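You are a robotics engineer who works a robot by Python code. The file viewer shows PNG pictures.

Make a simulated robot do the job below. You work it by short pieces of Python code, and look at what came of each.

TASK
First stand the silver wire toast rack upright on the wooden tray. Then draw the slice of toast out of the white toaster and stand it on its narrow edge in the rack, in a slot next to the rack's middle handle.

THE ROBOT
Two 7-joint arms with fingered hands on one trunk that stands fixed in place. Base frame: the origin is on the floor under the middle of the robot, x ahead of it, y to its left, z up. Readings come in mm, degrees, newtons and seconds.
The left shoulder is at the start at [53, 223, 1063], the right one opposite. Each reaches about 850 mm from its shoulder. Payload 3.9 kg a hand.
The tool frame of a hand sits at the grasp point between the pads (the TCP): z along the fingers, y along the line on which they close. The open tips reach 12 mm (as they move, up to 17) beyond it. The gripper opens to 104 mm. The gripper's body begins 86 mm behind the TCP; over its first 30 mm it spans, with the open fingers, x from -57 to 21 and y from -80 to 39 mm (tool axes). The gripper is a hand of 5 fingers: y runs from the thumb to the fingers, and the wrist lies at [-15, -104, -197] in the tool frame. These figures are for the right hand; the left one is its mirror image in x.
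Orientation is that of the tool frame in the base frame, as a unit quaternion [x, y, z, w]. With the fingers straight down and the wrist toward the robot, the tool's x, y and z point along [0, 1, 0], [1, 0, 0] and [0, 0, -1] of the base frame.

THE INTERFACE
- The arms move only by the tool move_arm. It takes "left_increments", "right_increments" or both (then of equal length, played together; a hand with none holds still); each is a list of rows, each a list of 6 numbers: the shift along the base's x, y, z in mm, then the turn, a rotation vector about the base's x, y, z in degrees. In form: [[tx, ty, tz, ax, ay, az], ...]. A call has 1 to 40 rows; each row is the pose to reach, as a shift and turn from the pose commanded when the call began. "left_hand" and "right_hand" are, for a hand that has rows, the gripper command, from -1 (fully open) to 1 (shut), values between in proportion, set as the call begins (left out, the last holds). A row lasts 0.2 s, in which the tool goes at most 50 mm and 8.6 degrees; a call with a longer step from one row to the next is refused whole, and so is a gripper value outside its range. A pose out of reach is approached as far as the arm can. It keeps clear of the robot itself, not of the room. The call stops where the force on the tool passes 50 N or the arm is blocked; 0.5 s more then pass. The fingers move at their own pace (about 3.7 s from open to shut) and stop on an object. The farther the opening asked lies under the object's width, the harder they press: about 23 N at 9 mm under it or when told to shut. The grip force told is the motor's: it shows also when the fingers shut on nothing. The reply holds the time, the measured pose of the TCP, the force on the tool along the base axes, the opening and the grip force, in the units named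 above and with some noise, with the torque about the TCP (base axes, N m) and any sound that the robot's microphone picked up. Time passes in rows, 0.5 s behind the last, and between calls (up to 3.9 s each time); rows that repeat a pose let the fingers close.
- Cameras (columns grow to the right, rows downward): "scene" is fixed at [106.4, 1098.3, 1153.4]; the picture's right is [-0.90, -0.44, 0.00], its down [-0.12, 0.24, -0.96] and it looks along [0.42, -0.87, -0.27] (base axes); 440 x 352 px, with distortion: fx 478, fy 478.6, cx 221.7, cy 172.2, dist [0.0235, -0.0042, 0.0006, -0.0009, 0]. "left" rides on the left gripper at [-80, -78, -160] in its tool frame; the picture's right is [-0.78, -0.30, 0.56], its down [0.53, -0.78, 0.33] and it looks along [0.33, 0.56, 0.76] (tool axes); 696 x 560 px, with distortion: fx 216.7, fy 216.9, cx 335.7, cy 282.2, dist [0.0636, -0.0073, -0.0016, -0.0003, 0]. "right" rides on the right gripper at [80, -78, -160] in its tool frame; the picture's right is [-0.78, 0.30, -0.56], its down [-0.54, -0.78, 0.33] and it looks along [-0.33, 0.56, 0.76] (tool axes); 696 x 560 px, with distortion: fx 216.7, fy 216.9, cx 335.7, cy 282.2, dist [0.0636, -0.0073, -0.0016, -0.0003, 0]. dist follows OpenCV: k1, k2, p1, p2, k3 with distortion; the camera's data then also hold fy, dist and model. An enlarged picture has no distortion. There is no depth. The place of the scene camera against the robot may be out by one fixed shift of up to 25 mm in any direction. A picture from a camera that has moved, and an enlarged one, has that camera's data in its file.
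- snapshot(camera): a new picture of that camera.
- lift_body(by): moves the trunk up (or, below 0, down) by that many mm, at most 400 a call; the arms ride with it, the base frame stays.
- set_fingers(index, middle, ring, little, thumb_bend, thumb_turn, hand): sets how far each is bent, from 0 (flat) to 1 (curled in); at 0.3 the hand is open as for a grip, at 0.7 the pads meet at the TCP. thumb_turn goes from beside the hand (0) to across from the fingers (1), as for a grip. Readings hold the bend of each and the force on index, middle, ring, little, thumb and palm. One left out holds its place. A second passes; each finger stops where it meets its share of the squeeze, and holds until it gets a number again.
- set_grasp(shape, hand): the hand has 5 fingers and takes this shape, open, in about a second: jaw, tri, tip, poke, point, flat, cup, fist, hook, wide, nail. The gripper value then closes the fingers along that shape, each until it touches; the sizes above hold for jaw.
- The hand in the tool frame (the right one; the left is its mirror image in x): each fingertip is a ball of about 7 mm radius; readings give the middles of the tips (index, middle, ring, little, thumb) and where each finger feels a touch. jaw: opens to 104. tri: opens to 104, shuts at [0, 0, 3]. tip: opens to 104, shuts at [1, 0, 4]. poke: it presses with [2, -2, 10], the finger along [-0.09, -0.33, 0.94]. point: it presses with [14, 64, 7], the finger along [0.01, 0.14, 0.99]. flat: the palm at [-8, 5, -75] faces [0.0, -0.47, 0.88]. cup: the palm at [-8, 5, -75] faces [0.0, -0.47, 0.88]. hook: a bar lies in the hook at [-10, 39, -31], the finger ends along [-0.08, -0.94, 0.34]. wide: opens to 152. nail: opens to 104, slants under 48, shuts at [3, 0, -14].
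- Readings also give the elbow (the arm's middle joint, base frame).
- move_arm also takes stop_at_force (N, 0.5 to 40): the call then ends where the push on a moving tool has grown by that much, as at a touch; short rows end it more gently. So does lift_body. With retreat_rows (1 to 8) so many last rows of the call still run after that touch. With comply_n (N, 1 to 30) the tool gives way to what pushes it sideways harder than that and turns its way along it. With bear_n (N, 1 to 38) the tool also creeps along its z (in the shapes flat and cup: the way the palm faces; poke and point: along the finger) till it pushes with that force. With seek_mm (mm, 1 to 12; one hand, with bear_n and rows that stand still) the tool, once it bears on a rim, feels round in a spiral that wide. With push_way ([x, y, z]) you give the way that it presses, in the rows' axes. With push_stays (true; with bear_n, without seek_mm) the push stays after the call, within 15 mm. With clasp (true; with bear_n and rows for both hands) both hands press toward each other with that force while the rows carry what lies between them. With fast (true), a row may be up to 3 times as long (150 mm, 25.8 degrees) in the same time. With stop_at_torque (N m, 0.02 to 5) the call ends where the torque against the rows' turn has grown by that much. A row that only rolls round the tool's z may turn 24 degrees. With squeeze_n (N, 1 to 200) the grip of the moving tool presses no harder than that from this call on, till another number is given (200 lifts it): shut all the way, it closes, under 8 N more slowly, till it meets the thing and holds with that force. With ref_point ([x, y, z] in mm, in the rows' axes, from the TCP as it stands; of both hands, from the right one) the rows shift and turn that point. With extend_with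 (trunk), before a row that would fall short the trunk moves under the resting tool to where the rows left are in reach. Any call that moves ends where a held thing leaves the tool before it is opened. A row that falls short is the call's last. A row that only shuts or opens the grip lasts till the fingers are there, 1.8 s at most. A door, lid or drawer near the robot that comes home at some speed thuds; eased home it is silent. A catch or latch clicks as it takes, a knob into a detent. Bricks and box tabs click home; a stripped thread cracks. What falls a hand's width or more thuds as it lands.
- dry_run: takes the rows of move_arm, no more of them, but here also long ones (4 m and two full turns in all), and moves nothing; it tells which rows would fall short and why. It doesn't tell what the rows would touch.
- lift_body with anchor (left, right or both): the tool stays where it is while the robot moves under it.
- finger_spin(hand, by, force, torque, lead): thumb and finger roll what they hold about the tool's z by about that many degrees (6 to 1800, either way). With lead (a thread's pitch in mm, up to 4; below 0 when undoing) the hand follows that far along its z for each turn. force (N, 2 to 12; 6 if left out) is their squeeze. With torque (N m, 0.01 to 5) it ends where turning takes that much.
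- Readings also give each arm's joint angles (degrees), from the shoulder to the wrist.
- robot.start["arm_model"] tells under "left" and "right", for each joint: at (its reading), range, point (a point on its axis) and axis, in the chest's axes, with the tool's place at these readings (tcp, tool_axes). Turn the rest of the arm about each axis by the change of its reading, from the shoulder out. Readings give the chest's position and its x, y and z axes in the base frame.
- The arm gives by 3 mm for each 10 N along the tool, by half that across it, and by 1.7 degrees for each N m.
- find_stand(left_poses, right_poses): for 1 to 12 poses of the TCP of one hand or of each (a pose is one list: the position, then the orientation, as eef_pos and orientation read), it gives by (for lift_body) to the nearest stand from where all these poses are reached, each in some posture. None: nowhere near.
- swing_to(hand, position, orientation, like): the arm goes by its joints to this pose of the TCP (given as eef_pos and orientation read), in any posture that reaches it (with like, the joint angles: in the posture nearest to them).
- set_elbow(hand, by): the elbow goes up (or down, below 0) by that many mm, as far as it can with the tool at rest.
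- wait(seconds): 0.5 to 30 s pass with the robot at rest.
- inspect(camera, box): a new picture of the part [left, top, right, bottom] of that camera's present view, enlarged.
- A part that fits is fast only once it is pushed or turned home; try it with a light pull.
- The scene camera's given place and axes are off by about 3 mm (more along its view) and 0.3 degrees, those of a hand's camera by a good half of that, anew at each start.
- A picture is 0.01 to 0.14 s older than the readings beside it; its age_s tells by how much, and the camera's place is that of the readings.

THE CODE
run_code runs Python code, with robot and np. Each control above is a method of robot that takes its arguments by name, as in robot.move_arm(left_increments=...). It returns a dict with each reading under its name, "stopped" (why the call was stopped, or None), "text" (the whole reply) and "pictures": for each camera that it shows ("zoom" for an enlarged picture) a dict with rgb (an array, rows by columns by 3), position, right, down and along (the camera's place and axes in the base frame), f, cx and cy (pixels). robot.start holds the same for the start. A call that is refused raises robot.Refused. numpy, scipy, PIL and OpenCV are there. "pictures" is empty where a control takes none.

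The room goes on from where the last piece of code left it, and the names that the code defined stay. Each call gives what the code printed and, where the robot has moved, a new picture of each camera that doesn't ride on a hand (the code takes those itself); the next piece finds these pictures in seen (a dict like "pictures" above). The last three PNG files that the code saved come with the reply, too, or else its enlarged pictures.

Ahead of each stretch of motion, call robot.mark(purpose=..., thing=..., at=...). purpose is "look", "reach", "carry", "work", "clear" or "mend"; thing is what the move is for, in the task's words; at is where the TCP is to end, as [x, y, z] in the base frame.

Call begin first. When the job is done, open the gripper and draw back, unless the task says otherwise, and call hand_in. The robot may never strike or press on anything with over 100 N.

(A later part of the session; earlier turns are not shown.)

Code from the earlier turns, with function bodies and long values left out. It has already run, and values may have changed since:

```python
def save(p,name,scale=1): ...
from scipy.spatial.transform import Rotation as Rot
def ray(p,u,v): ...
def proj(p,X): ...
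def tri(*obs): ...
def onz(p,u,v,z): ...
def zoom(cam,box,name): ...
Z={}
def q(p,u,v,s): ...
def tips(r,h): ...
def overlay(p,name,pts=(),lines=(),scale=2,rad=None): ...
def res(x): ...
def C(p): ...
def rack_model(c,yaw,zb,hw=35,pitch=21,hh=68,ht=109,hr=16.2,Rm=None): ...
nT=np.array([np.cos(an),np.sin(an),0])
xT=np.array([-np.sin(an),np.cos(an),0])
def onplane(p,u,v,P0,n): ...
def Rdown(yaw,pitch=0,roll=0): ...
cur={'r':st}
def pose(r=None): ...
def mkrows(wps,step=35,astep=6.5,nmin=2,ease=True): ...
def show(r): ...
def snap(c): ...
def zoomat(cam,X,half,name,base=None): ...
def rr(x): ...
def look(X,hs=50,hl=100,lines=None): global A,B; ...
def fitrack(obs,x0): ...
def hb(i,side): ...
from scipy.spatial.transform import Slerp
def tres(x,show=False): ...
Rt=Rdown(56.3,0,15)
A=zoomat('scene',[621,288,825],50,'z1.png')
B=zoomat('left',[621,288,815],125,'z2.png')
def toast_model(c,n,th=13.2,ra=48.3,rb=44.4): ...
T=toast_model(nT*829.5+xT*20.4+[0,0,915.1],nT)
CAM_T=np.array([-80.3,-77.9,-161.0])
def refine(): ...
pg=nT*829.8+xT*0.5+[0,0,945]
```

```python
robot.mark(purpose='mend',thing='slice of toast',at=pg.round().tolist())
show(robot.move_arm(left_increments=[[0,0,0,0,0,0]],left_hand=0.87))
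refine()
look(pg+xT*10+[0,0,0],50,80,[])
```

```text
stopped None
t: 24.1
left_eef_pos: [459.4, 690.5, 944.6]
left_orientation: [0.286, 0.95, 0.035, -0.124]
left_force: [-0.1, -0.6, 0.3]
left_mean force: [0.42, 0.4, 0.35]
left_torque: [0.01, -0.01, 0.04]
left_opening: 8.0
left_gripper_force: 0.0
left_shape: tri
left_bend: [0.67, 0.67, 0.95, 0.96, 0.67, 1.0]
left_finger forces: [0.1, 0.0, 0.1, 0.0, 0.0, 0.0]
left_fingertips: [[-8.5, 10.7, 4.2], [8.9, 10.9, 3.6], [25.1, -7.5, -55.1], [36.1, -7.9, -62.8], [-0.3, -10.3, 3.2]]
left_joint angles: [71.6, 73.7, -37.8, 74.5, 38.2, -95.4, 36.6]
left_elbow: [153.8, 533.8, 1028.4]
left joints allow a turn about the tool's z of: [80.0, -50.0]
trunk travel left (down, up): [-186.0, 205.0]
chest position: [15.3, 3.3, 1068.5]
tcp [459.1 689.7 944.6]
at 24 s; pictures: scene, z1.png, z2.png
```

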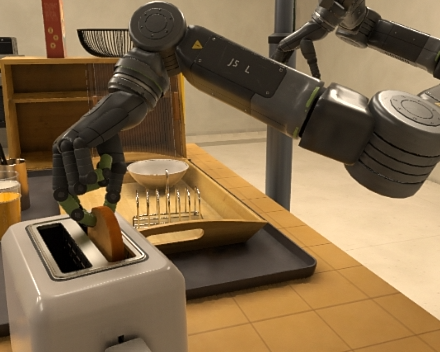

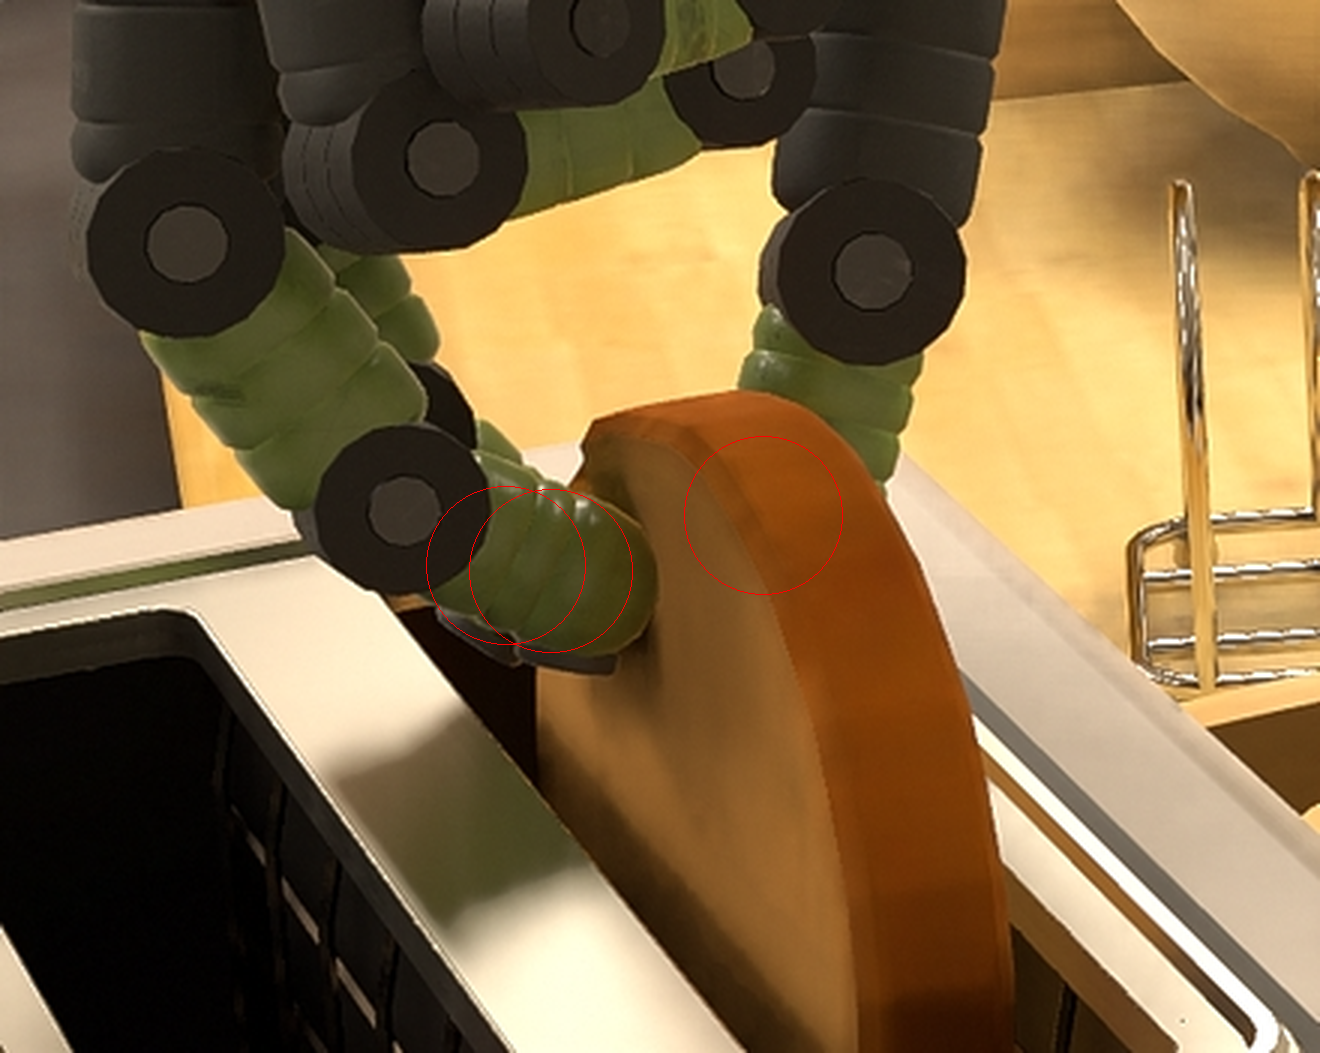

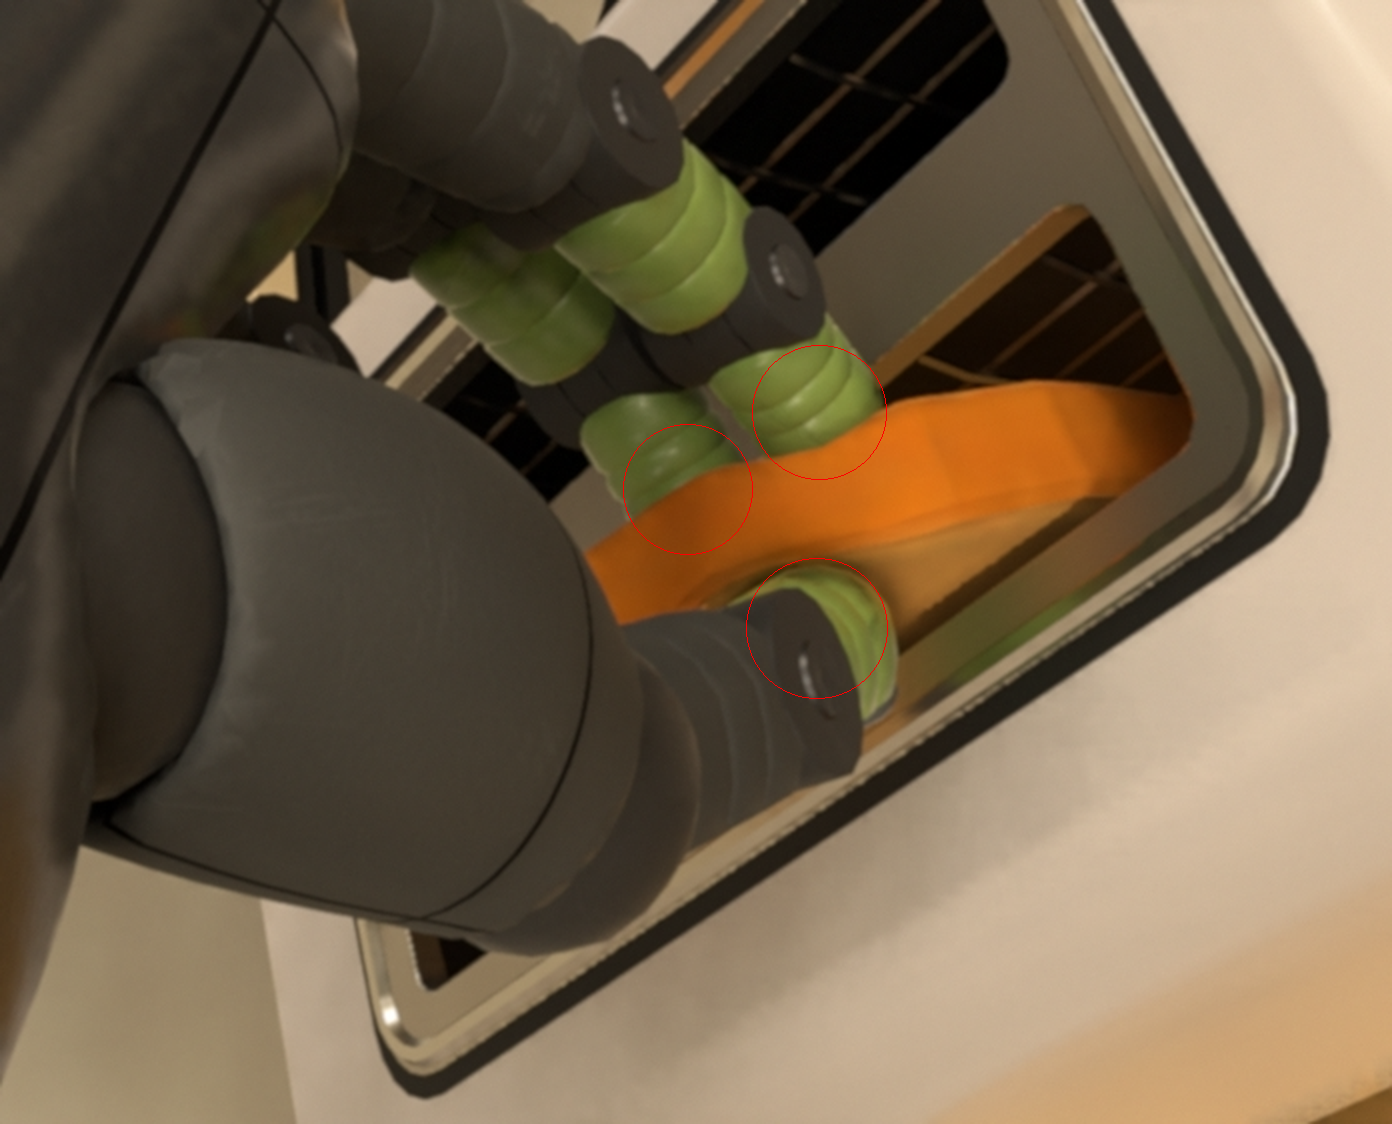

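```python
robot.mark(purpose='carry',thing='slice of toast',at=(pg+[0,0,110]).round().tolist())
show(robot.move_arm(left_increments=[[0,0,z,0,0,0] for z in (3,9,18,29,40,48)]))
refine()
p,R=pose()
T=toast_model(nT*829.5+xT*20.4+[0,0,915.1+p[2]-944.7],nT)
look(p+xT*15+[0,0,-20],70,100,T)
```

```text
stopped None
t: 25.7
left_eef_pos: [458.4, 689.1, 992.6]
left_orientation: [0.286, 0.95, 0.035, -0.124]
left_force: [0.3, 0.1, -0.4]
left_torque: [0.03, -0.01, 0.0]
left_opening: 6.6
left_gripper_force: 0.0
left_shape: tri
left_bend: [0.67, 0.67, 0.95, 0.96, 0.68, 1.0]
left_finger forces: [0.0, 0.1, 0.1, 0.0, 0.0, 0.0]
left_fingertips: [[-8.5, 10.7, 4.2], [9.1, 10.4, 3.6], [25.1, -7.5, -55.1], [36.1, -7.9, -62.8], [0.4, -12.4, 2.4]]
left_joint angles: [79.8, 71.0, -36.9, 72.1, 34.2, -101.2, 30.7]
left_elbow: [170.3, 529.5, 1038.2]
left joints allow a turn about the tool's z of: [80.0, -40.0]
trunk travel left (down, up): [-186.0, 205.0]
chest position: [15.4, 3.3, 1068.5]
tcp [458.7 689.2 992.4]
at 26 s; pictures: scene, z1.png, z2.png
```

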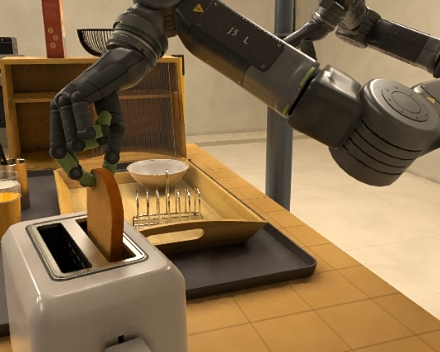

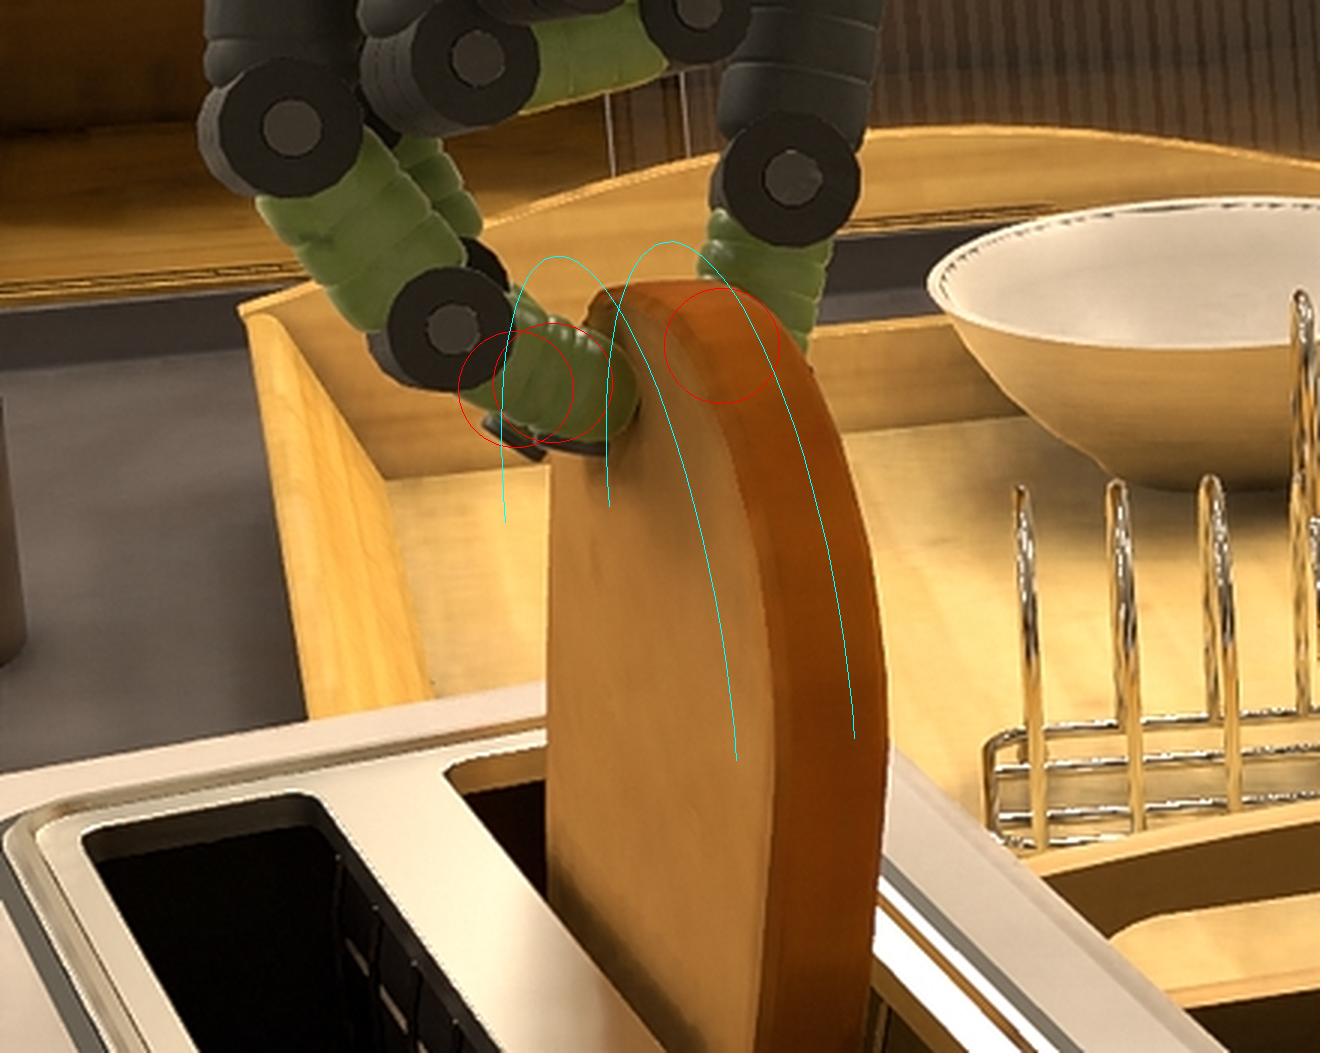

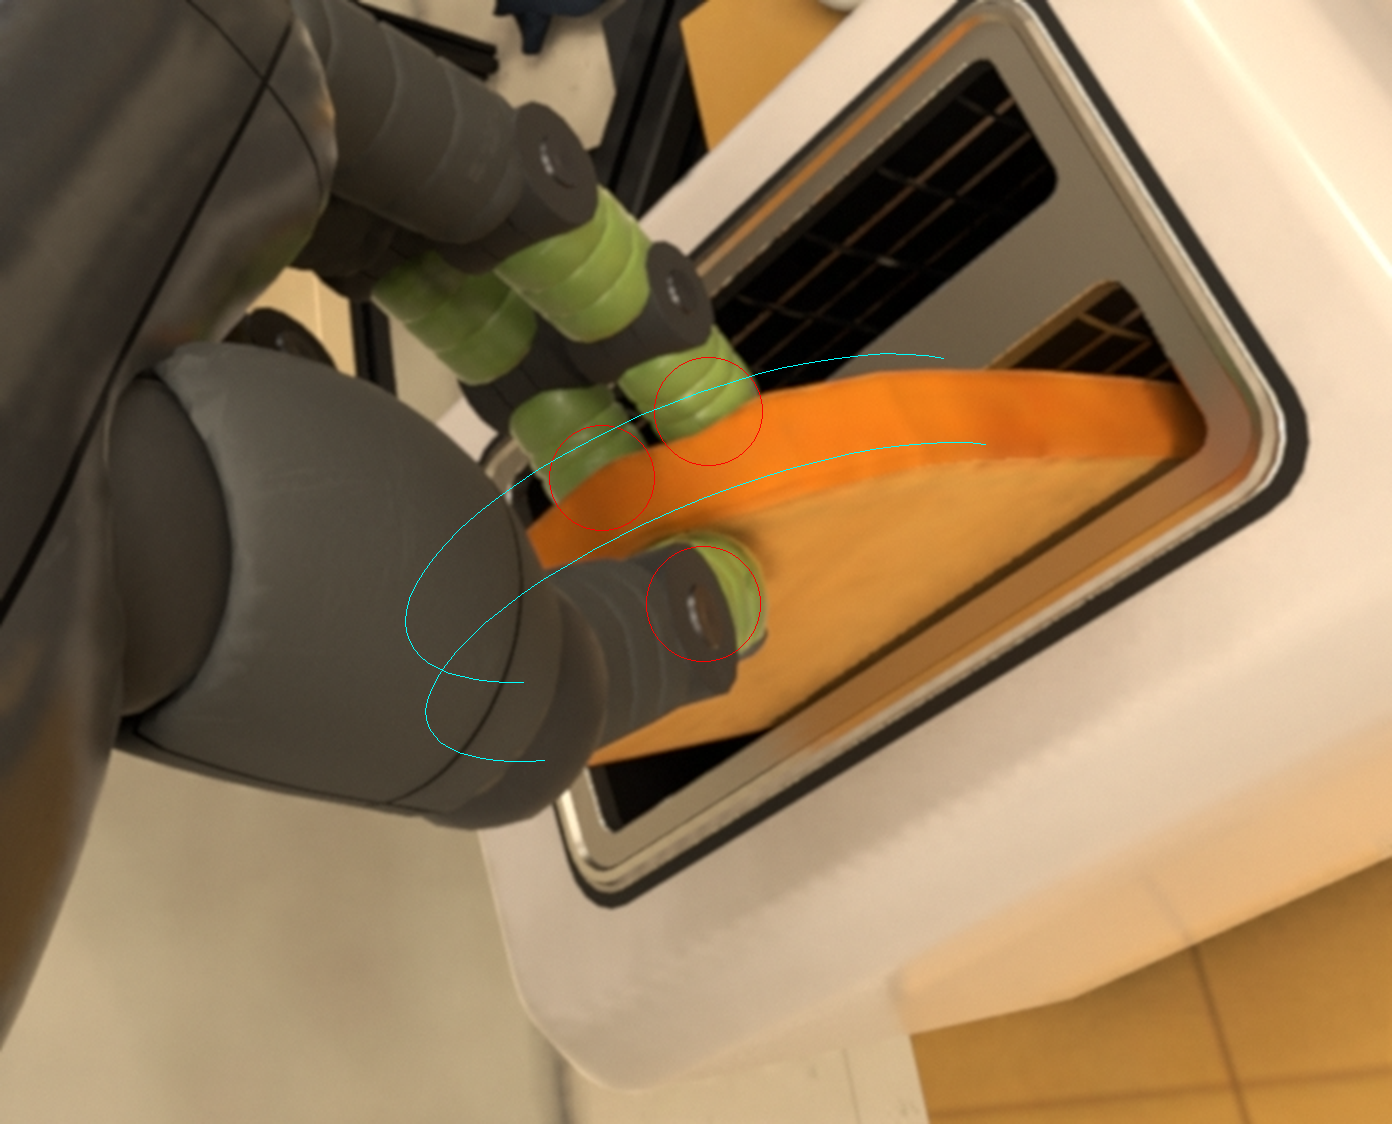

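```python
def inpl(pic,s,lst,a):
    return [(round(X@xT,1),round(X[2],1)) for X in [onplane(*q(pic,*uv,s),nT*a,nT) for uv in lst]]
print('tcp',p@nT,p@xT,p[2])
for a in (820,822):
    print(a,'near face',inpl(B,2,[(600,555),(700,522),(800,494),(880,472),(940,462),(1050,458),(1172,458),(590,765),(680,749),(765,732)],a))
    print(a,'far edge',inpl(B,2,[(530,528),(610,463),(760,395),(880,372),(990,371),(1178,383)],a+12))
    print(a,'scene far face',inpl(A,3,[(548,880),(548,700),(552,470),(600,295),(660,320),(720,420),(760,560),(778,700),(772,850),(760,1040)],a+13))
Z['mid_l'],Z['mid_s'],Z['mid_r']=B,A,cur['r']
zz=zoomat('left',p,45,'z3.png')
```

```text
tcp 827.8779527334761 0.7836281025038381 992.3519948606099
820 near face [(np.float64(-0.8), np.float64(1007.4)), (np.float64(-9.4), np.float64(998.8)), (np.float64(-17.2), np.float64(989.0)), (np.float64(-23.4), np.float64(980.9)), (np.float64(-26.9), np.float64(973.1)), (np.float64(-30.8), np.float64(954.4)), (np.float64(-34.7), np.float64(929.6)), (np.float64(64.0), np.float64(957.9)), (np.float64(59.6), np.float64(941.7)), (np.float64(54.3), np.float64(926.3))]
820 far edge [(np.float64(14.1), np.float64(1002.9)), (np.float64(-2.0), np.float64(1002.3)), (np.float64(-19.5), np.float64(992.1)), (np.float64(-27.5), np.float64(978.1)), (np.float64(-31.7), np.float64(960.0)), (np.float64(-37.1), np.float64(920.1))]
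820 scene far face [(np.float64(-33.7), np.float64(911.5)), (np.float64(-26.0), np.float64(938.9)), (np.float64(-14.6), np.float64(972.8)), (np.float64(14.4), np.float64(1002.0)), (np.float64(39.3), np.float64(1004.9)), (np.float64(60.3), np.float64(998.7)), (np.float64(71.9), np.float64(986.0)), (np.float64(75.1), np.float64(971.2)), (np.float64(69.1), np.float64(951.8)), (np.float64(59.5), np.float64(925.4))]
822 near face [(np.float64(2.6), np.float64(1003.9)), (np.float64(-6.3), np.float64(995.0)), (np.float64(-14.2), np.float64(984.9)), (np.float64(-20.6), np.float64(976.6)), (np.float64(-24.3), np.float64(968.7)), (np.float64(-28.2), np.float64(949.4)), (np.float64(-32.2), np.float64(923.8)), (np.float64(69.3), np.float64(952.9)), (np.float64(64.8), np.float64(936.3)), (np.float64(59.3), np.float64(920.4))]
822 far edge [(np.float64(17.3), np.float64(999.8)), (np.float64(0.8), np.float64(999.2)), (np.float64(-17.0), np.float64(988.7)), (np.float64(-25.3), np.float64(974.4)), (np.float64(-29.5), np.float64(955.8)), (np.float64(-35.1), np.float64(914.9))]
822 scene far face [(np.float64(-25.3), np.float64(914.9)), (np.float64(-17.6), np.float64(942.0)), (np.float64(-6.5), np.float64(975.3)), (np.float64(22.1), np.float64(1004.1)), (np.float64(46.7), np.float64(1006.9)), (np.float64(67.4), np.float64(1000.8)), (np.float64(78.7), np.float64(988.4)), (np.float64(81.9), np.float64(973.7)), (np.float64(76.0), np.float64(954.7)), (np.float64(66.5), np.float64(928.7))]
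at 26 s; pictures: z3.png
```

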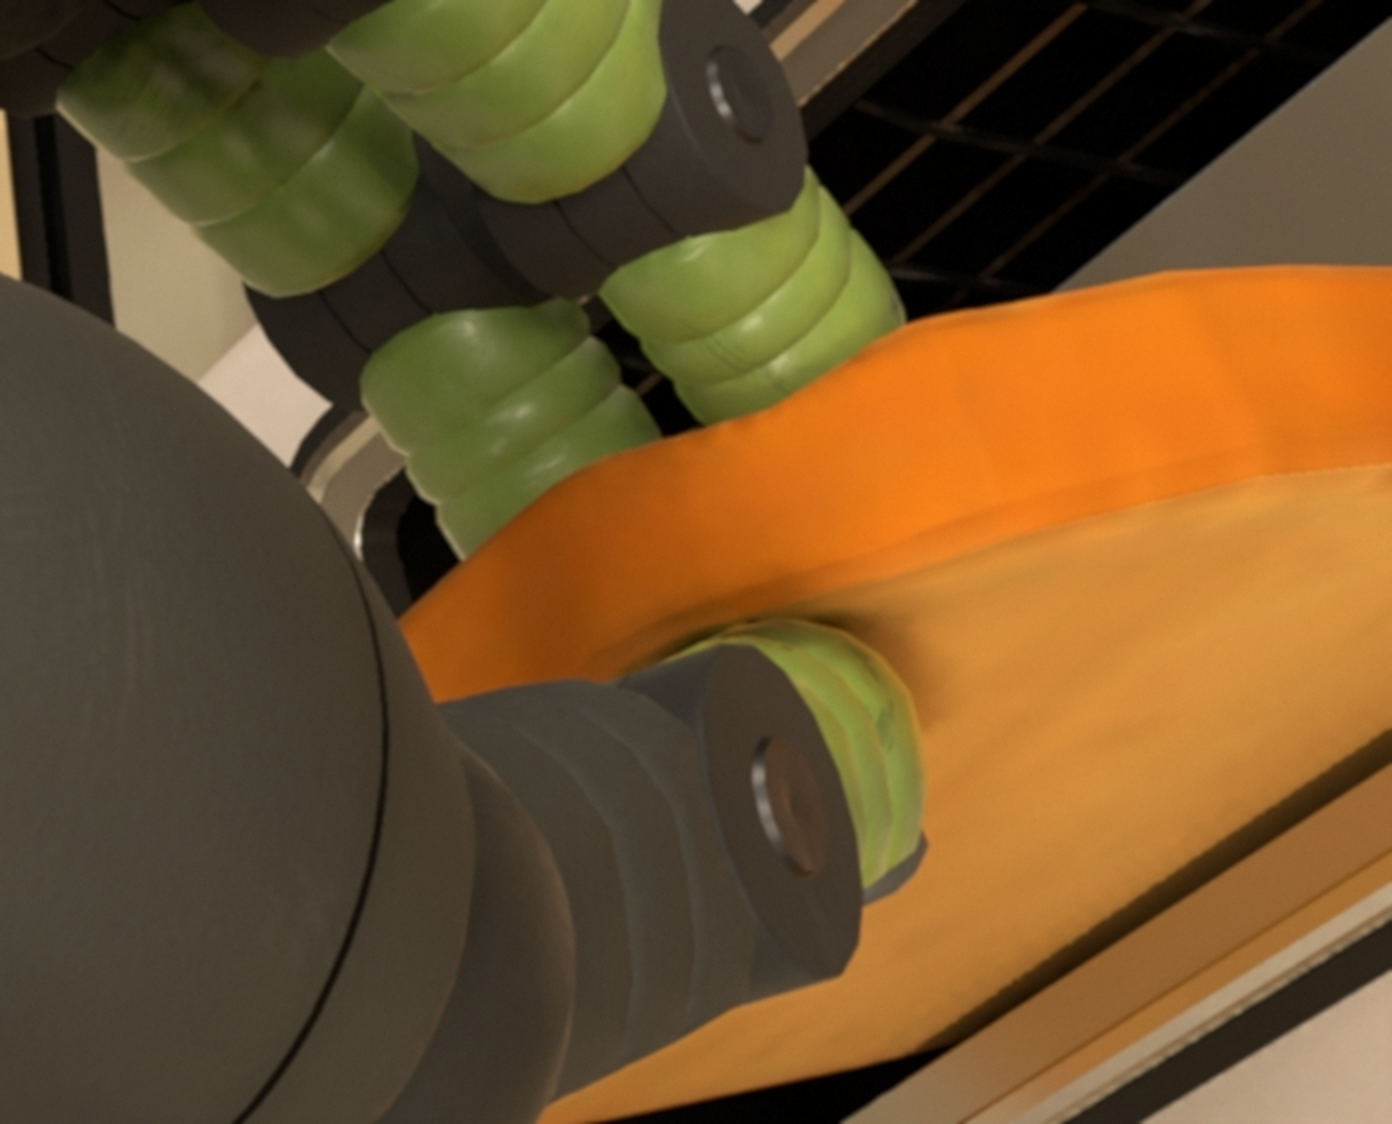

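```python
p,R=pose()
rows=mkrows([(p+xT*14+nT*1.5+[0,0,24],None),(p+xT*18+nT*2+[0,0,72],None)],step=12)
show(robot.move_arm(left_increments=rows))
refine()
p,R=pose()
look(p+xT*5+[0,0,-48],95,115,[])
Z['up_l'],Z['up_s'],Z['up_r']=B,A,cur['r']
```

```text
stopped None
t: 28.1
left_eef_pos: [444.9, 700.7, 1063.6]
left_orientation: [0.287, 0.949, 0.035, -0.123]
left_force: [0.1, -0.8, 0.3]
left_torque: [0.01, -0.04, 0.0]
left_opening: 6.5
left_gripper_force: 0.0
left_shape: tri
left_bend: [0.67, 0.68, 0.95, 0.96, 0.67, 1.0]
left_finger forces: [0.0, 0.0, 0.1, 0.0, 0.1, 0.0]
left_fingertips: [[-7.3, 9.7, 4.7], [9.1, 10.2, 3.9], [25.1, -7.5, -55.1], [36.1, -7.9, -62.8], [-0.5, -11.0, 3.1]]
left_joint angles: [94.1, 66.8, -37.2, 64.7, 26.6, -106.7, 19.6]
left_elbow: [192.1, 520.2, 1066.5]
left joints allow a turn about the tool's z of: [60.0, -40.0]
trunk travel left (down, up): [-186.0, 205.0]
chest position: [15.4, 3.3, 1068.5]
tcp [ 444.8  700.7 1063.2]
at 28 s; pictures: scene, z1.png, z2.png
```

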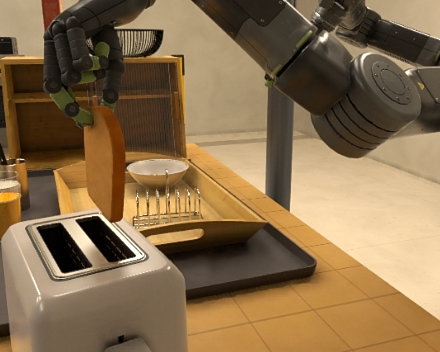

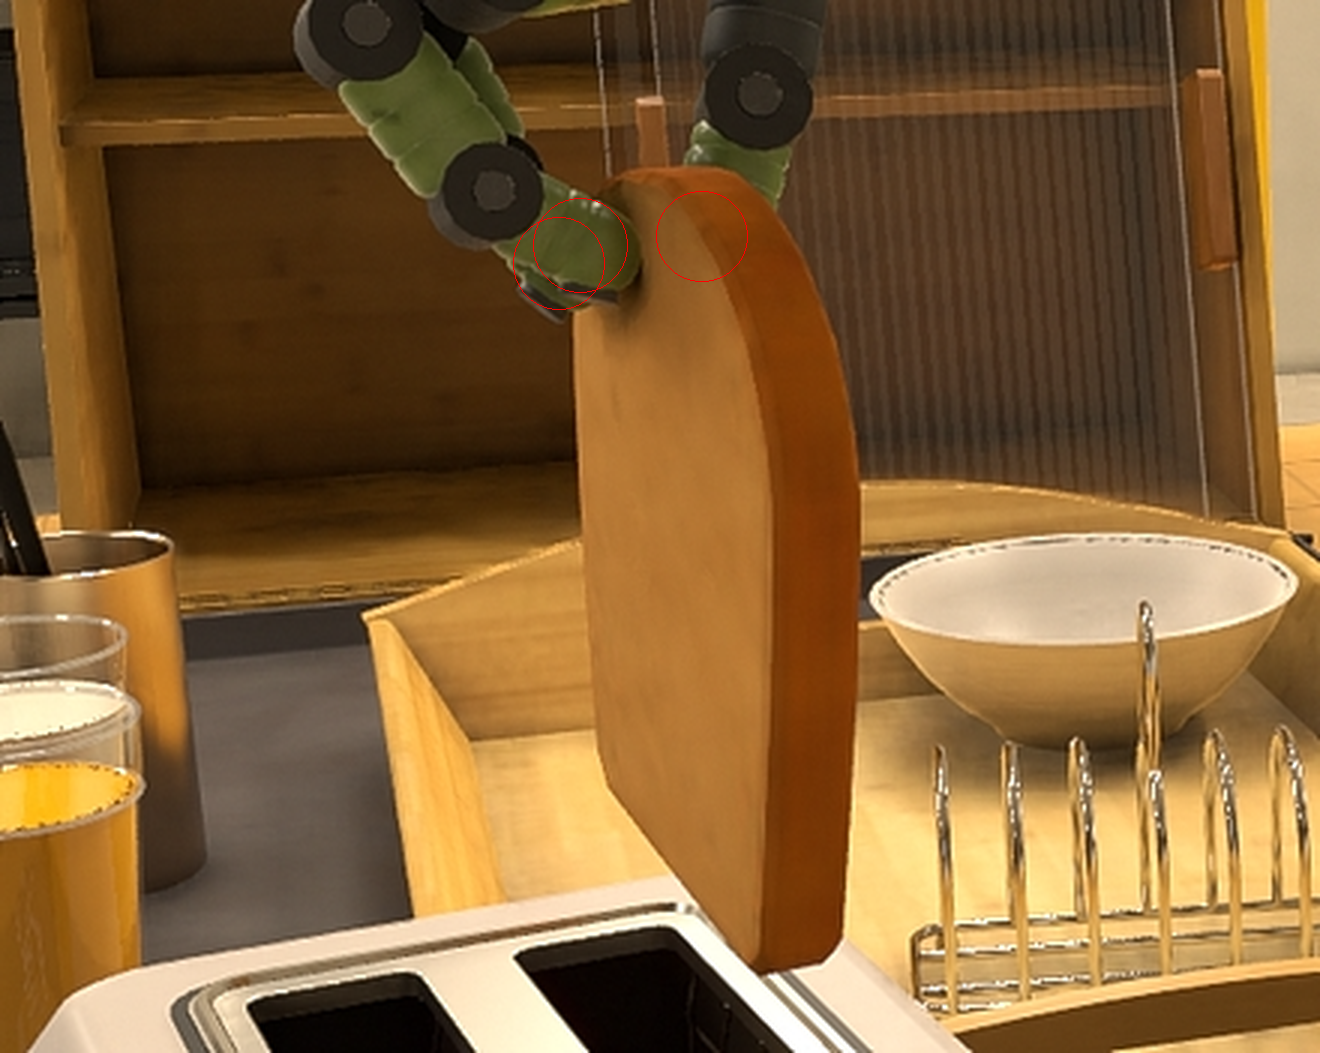

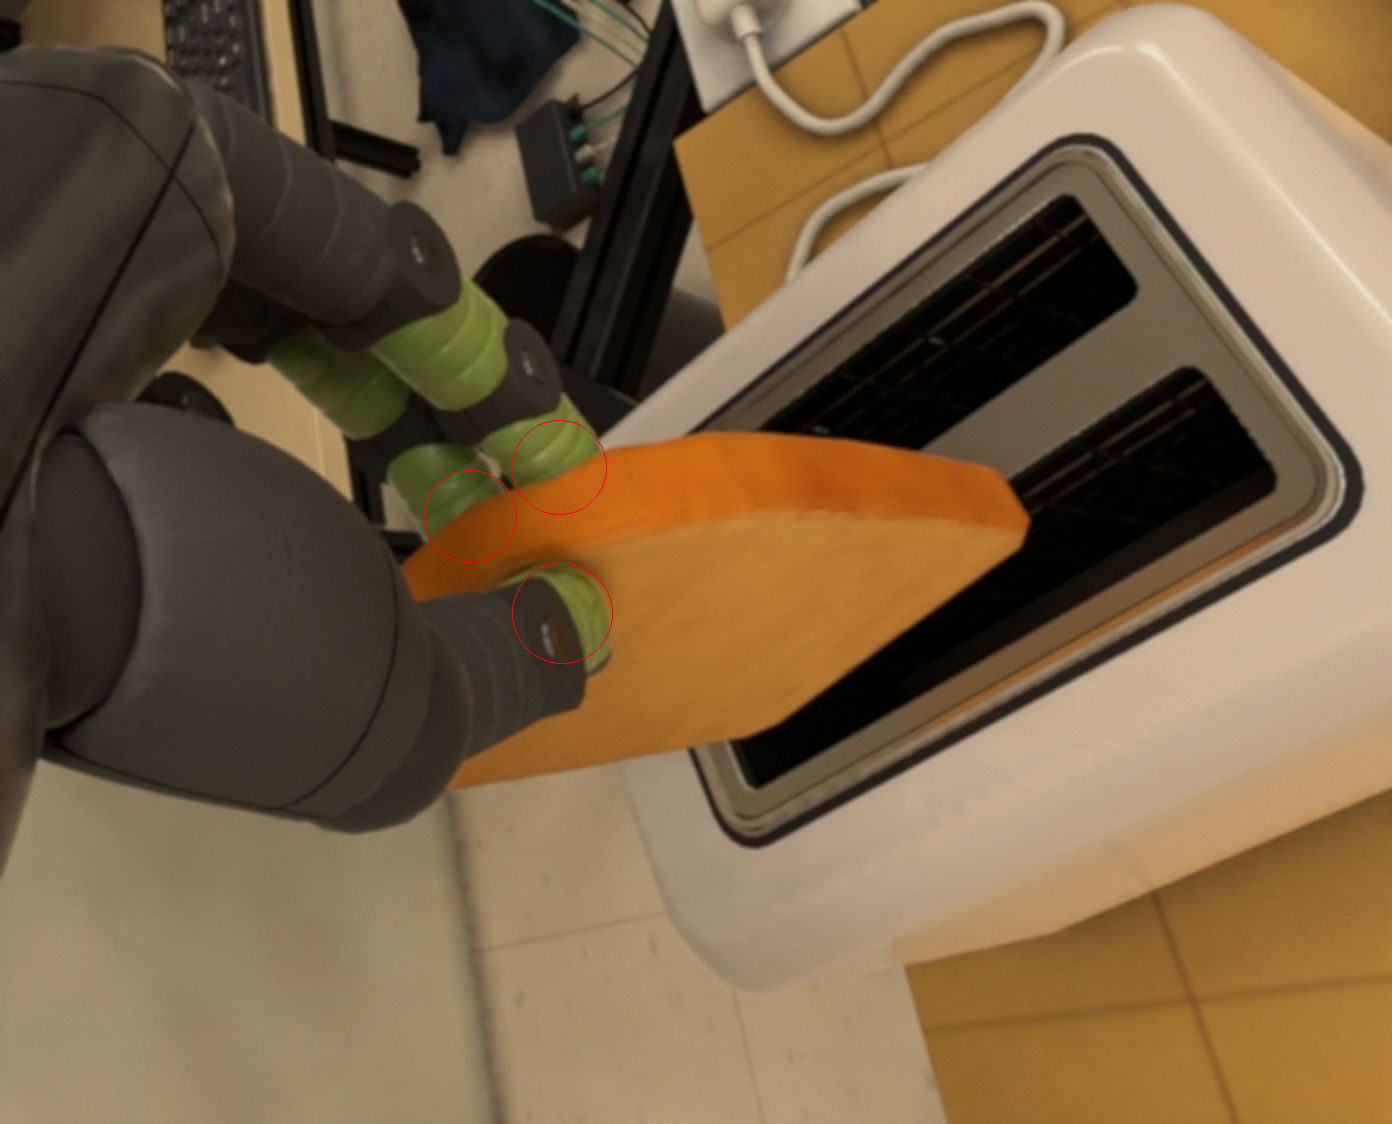

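```python
def loc(X): X=np.array(X)-p;return np.array([X@xT,X@nT,X[2]]).round(1)
for nm,s_,l_ in [('-x far corner',(603,772),(993,468)),('+x near corner side',(841,942),(745,737)),('+x near corner bottom',(824,963),(780,724))]:
    X,e=tri(q(A,*s_,3),q(B,*l_,2));print(nm,loc(X),e)
def outl(pic,s,lst,P0,n): return [tuple(float(v) for v in loc(onplane(*q(pic,*uv,s),P0,n))[[0,2]]) for uv in lst]
nearB=[(580,550),(680,522),(770,511),(880,514),(1020,530),(1020,548),(900,636),(780,724),(745,737),(600,762),(452,787)]
farB=[(600,450),(710,433),(820,437),(920,452),(993,468)]
farA=[(574,320),(578,470),(588,640),(598,745),(610,790),(680,875),(752,965),(764,900),(772,700),(774,500),(755,370),(720,250),(670,185)]
nearA=[(735,172),(780,220),(830,330),(855,440),(861,550),(856,720),(842,935),(824,963)]
for a in (-3,-1.5,0):
    print(a);print(' nearB',outl(B,2,nearB,p+nT*(a-6.5),nT));print(' farB',outl(B,2,farB,p+nT*(a+5.5),nT));print(' farA',outl(A,3,farA,p+nT*(a+6.5),nT));print(' nearA',outl(A,3,nearA,p+nT*(a-5.5),nT))
```

```text
-x far corner [-28.6   4.4 -95.5] [1.1, 1.1]
+x near corner side [  50.1  -10.4 -102.8] [0.1, 0.1]
+x near corner bottom [  44.2   -9.9 -108.1] [0.3, 0.3]
-3
 nearB [(-13.9, 5.8), (-22.6, -5.4), (-27.6, -19.5), (-30.3, -43.5), (-31.2, -85.6), (-26.1, -94.2), (6.6, -101.7), (46.1, -110.8), (52.1, -105.7), (60.8, -69.1), (68.2, -36.4)]
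 farB [(-20.2, 2.0), (-27.7, -13.5), (-31.3, -35.7), (-32.4, -62.5), (-32.0, -87.2)]
 farA [(-24.0, -18.6), (-28.9, -44.1), (-31.1, -73.5), (-30.0, -91.4), (-24.3, -97.8), (15.1, -100.5), (51.1, -103.4), (59.3, -90.6), (69.3, -57.8), (76.0, -27.7), (71.1, -10.6), (58.5, 4.0), (36.2, 10.2)]
 nearA [(28.0, 10.3), (48.0, 5.9), (67.4, -6.9), (75.4, -20.8), (75.4, -36.4), (69.1, -62.6), (57.0, -99.0), (47.6, -106.6)]
-1.5
 nearB [(-11.5, 2.9), (-20.5, -8.5), (-25.6, -22.9), (-28.3, -47.5), (-29.3, -90.5), (-24.1, -99.3), (9.4, -107.0), (49.7, -116.3), (55.9, -111.0), (64.8, -73.7), (72.4, -40.2)]
 farB [(-18.4, -0.5), (-26.0, -16.3), (-29.7, -38.9), (-30.8, -66.2), (-30.4, -91.4)]
 farA [(-18.0, -17.5), (-22.9, -42.8), (-25.0, -71.8), (-23.9, -89.5), (-18.3, -95.8), (20.7, -98.5), (56.2, -101.4), (64.4, -88.7), (74.3, -56.2), (80.9, -26.5), (76.1, -9.7), (63.6, 4.8), (41.5, 11.0)]
 nearA [(33.0, 11.0), (52.8, 6.6), (72.0, -6.0), (79.9, -19.8), (79.9, -35.2), (73.6, -61.2), (61.7, -97.2), (52.3, -104.7)]
0
 nearB [(-9.2, 0.0), (-18.4, -11.6), (-23.5, -26.3), (-26.4, -51.5), (-27.3, -95.4), (-22.1, -104.3), (12.1, -112.2), (53.4, -121.7), (59.7, -116.4), (68.7, -78.2), (76.5, -44.0)]
 farB [(-16.5, -3.0), (-24.3, -19.1), (-28.0, -42.1), (-29.1, -70.0), (-28.8, -95.6)]
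 farA [(-12.0, -16.4), (-16.8, -41.4), (-19.0, -70.1), (-17.8, -87.7), (-12.3, -93.8), (26.3, -96.5), (61.4, -99.4), (69.4, -86.8), (79.3, -54.7), (85.8, -25.4), (81.0, -8.7), (68.7, 5.6), (46.9, 11.7)]
 nearA [(38.0, 11.7), (57.5, 7.3), (76.5, -5.1), (84.4, -18.8), (84.4, -34.0), (78.2, -59.7), (66.4, -95.4), (57.1, -102.8)]
at 28 s; pictures: none, as the robot has not moved
```

```python
cR=np.array([622.2,285.6,770.0]);yR=37.1
nR=np.array([np.cos(np.radians(yR)),np.sin(np.radians(yR)),0]);xR=np.array([-nR[1],nR[0],0])
Rp=Rdown(35.8,0,20);pp=cR+nR*13.3-xR*30+[0,0,101]
p,R=pose();sl=Slerp([0,1],Rot.concatenate([R,Rp]))
top=pp.copy();top[2]=1000
mid=p+(top-p)*.35;mid[2]=1060
mid2=p+(top-p)*.85;mid2[2]=1020
rows=mkrows([(mid,sl(.35)),(mid2,sl(.9)),(top,Rp)],step=26)
d=robot.dry_run(left_increments=rows+[list(np.array(rows[-1])-[0,0,130,0,0,0])]);print(len(rows),d['text'])
if d['text'].startswith('every row'):
    robot.mark(purpose='carry',thing='slice of toast',at=pp.round().tolist())
    show(robot.move_arm(left_increments=rows));refine();p,R=pose()
    M=rack_model(cR[:2],yR,770,hw=35.8,hh=69,ht=110.3,hr=16.5)
    look(cR+nR*10+[0,0,125],80,100)
```

```text
19 every row is in reach
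left fingertips at the last pose, as now bent (base frame): [[664.0, 270.0, 864.0], [654.0, 283.0, 870.0], [644.0, 268.0, 931.0], [638.0, 274.0, 941.0], [643.0, 263.0, 868.0]]
stopped None
t: 32.4
left_eef_pos: [653.3, 266.7, 1000.0]
left_orientation: [0.449, 0.876, 0.081, -0.154]
left_force: [1.1, 0.2, 0.2]
left_torque: [0.01, 0.03, 0.02]
left_opening: 7.2
left_gripper_force: 0.1
left_shape: tri
left_bend: [0.67, 0.67, 0.95, 0.96, 0.67, 1.0]
left_finger forces: [0.0, 0.0, 0.0, 0.0, 0.0, 0.0]
left_fingertips: [[-9.2, 10.0, 3.4], [7.9, 10.4, 3.6], [25.1, -7.5, -55.1], [36.1, -7.9, -62.8], [-0.5, -11.0, 3.1]]
left_joint angles: [101.6, 21.5, -69.1, 61.9, 37.0, -111.4, 51.5]
left_elbow: [365.2, 324.8, 1087.7]
left joints allow a turn about the tool's z of: [90.0, -50.0]
trunk travel left (down, up): [-186.0, 205.0]
chest position: [15.6, 2.2, 1069.1]
tcp [653.  267.  999.7]
at 33 s; pictures: scene, z1.png, z2.png
```

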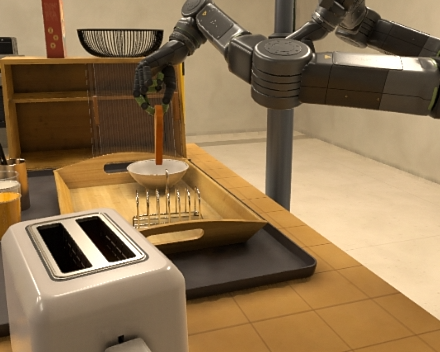

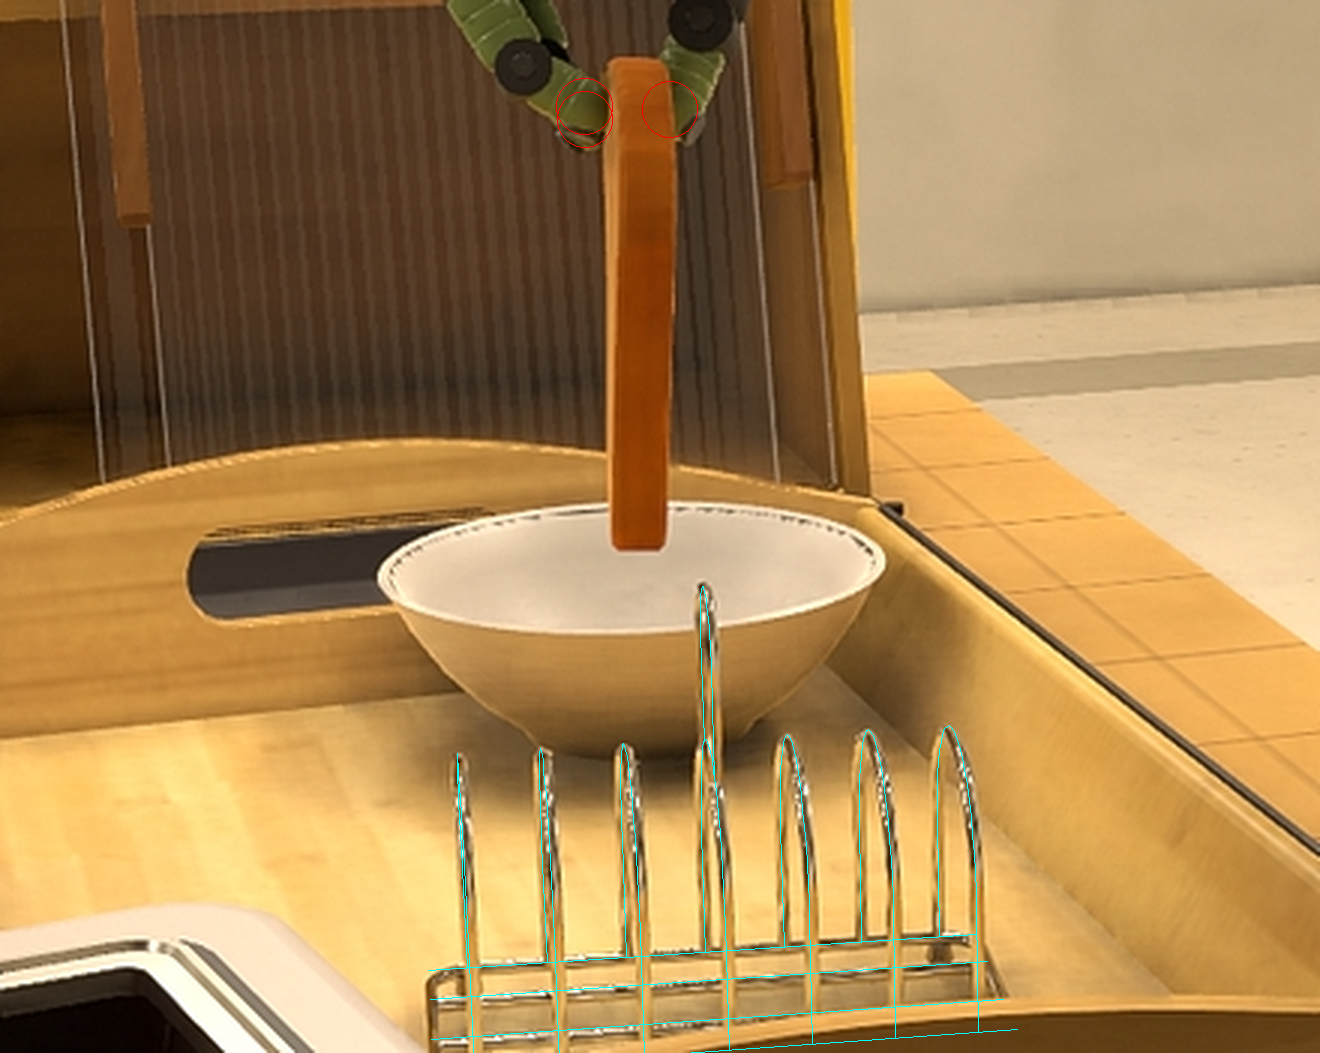

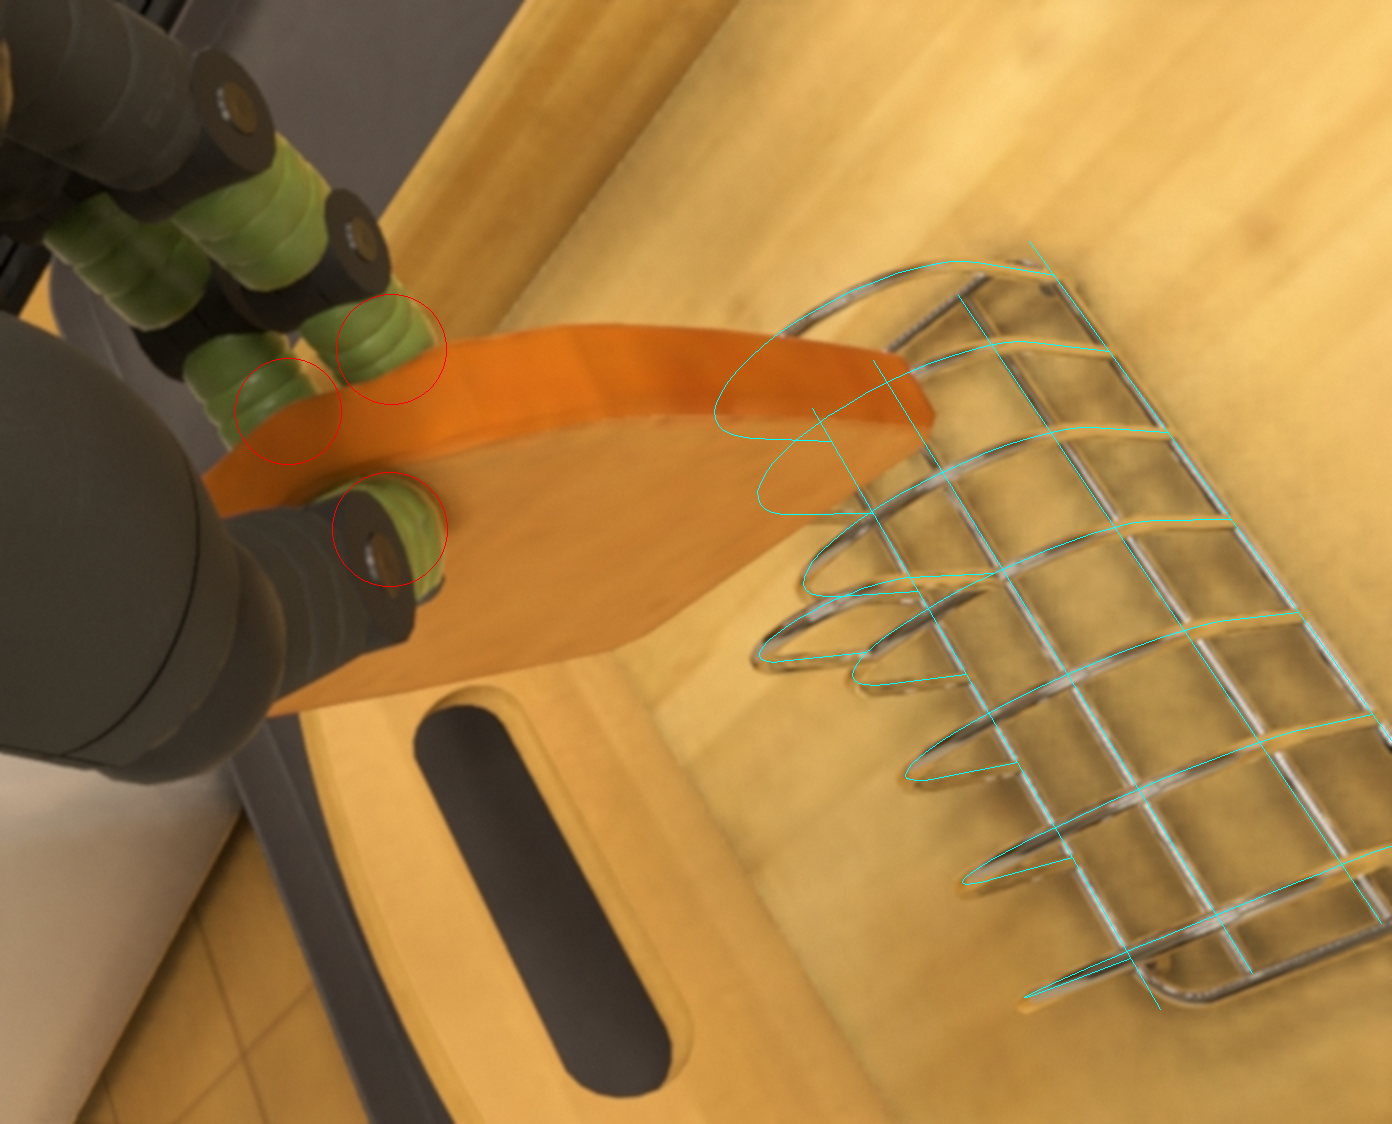

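```python
def rl(X): X=np.array(X)-cR;return np.array([X@nR,X@xR,X[2]+770]).round(1)
print('tcp',rl(p))
for nm,s_,l_ in [('+x near side',(667,535),(603,652)),('+x near bottom',(665,549),(640,638))]:
    X,e=tri(q(A,*s_,3),q(B,*l_,2));print(nm,rl(X),e)
for nm,uv,xx in [('bot L',(610,535),24),('bot R',(667,535),24),('sh L',(616,250),44),('sh R',(675,250),44),('back L',(604,200),-58),('top L',(609,66),-5),('top R',(667,66),-5)]:
    print(nm,rl(onplane(*q(A,*uv,3),cR+xR*xx,xR)))
for nn in (4,6,8):
    print(nn,[rl(onplane(*q(B,*uv,2),cR+nR*(nn+dn),nR))[1:].tolist() for uv,dn in [((934,424),0),((903,357),12.5),((915,452),0),((640,638),0),((603,652),0)]])
print('toast/slot view dir',np.degrees(np.arctan2(*(p-A['position'])[[1,0]]))+90)
A2=zoomat('scene',cR+nR*10+[0,0,115],37,'z1.png')
```

```text
tcp [ 13.3 -33.4 999.7]
+x near side [  9.3  24.8 900.7] [1.0, 1.0]
+x near bottom [  9.4  19.5 895.8] [1.3, 1.3]
bot L [ 24.1  24.  901.4]
bot R [ 10.3  24.  900.8]
sh L [ 21.2  44.  975. ]
sh R [  7.5  44.  974.6]
back L [ 18.3 -58.  970. ]
top L [  18.6   -5.  1011.5]
top R [   4.5   -5.  1011.2]
4 [[-58.4, 909.5], [-57.9, 905.2], [-50.8, 904.3], [9.7, 907.9], [14.3, 913.0]]
6 [[-55.6, 903.6], [-55.4, 900.0], [-47.8, 898.3], [14.5, 902.0], [19.2, 907.2]]
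8 [[-52.7, 897.7], [-53.0, 894.9], [-44.7, 892.3], [19.2, 896.1], [24.1, 901.4]]
toast/slot view dir 33.796527691548896
at 33 s; pictures: z1.png
```

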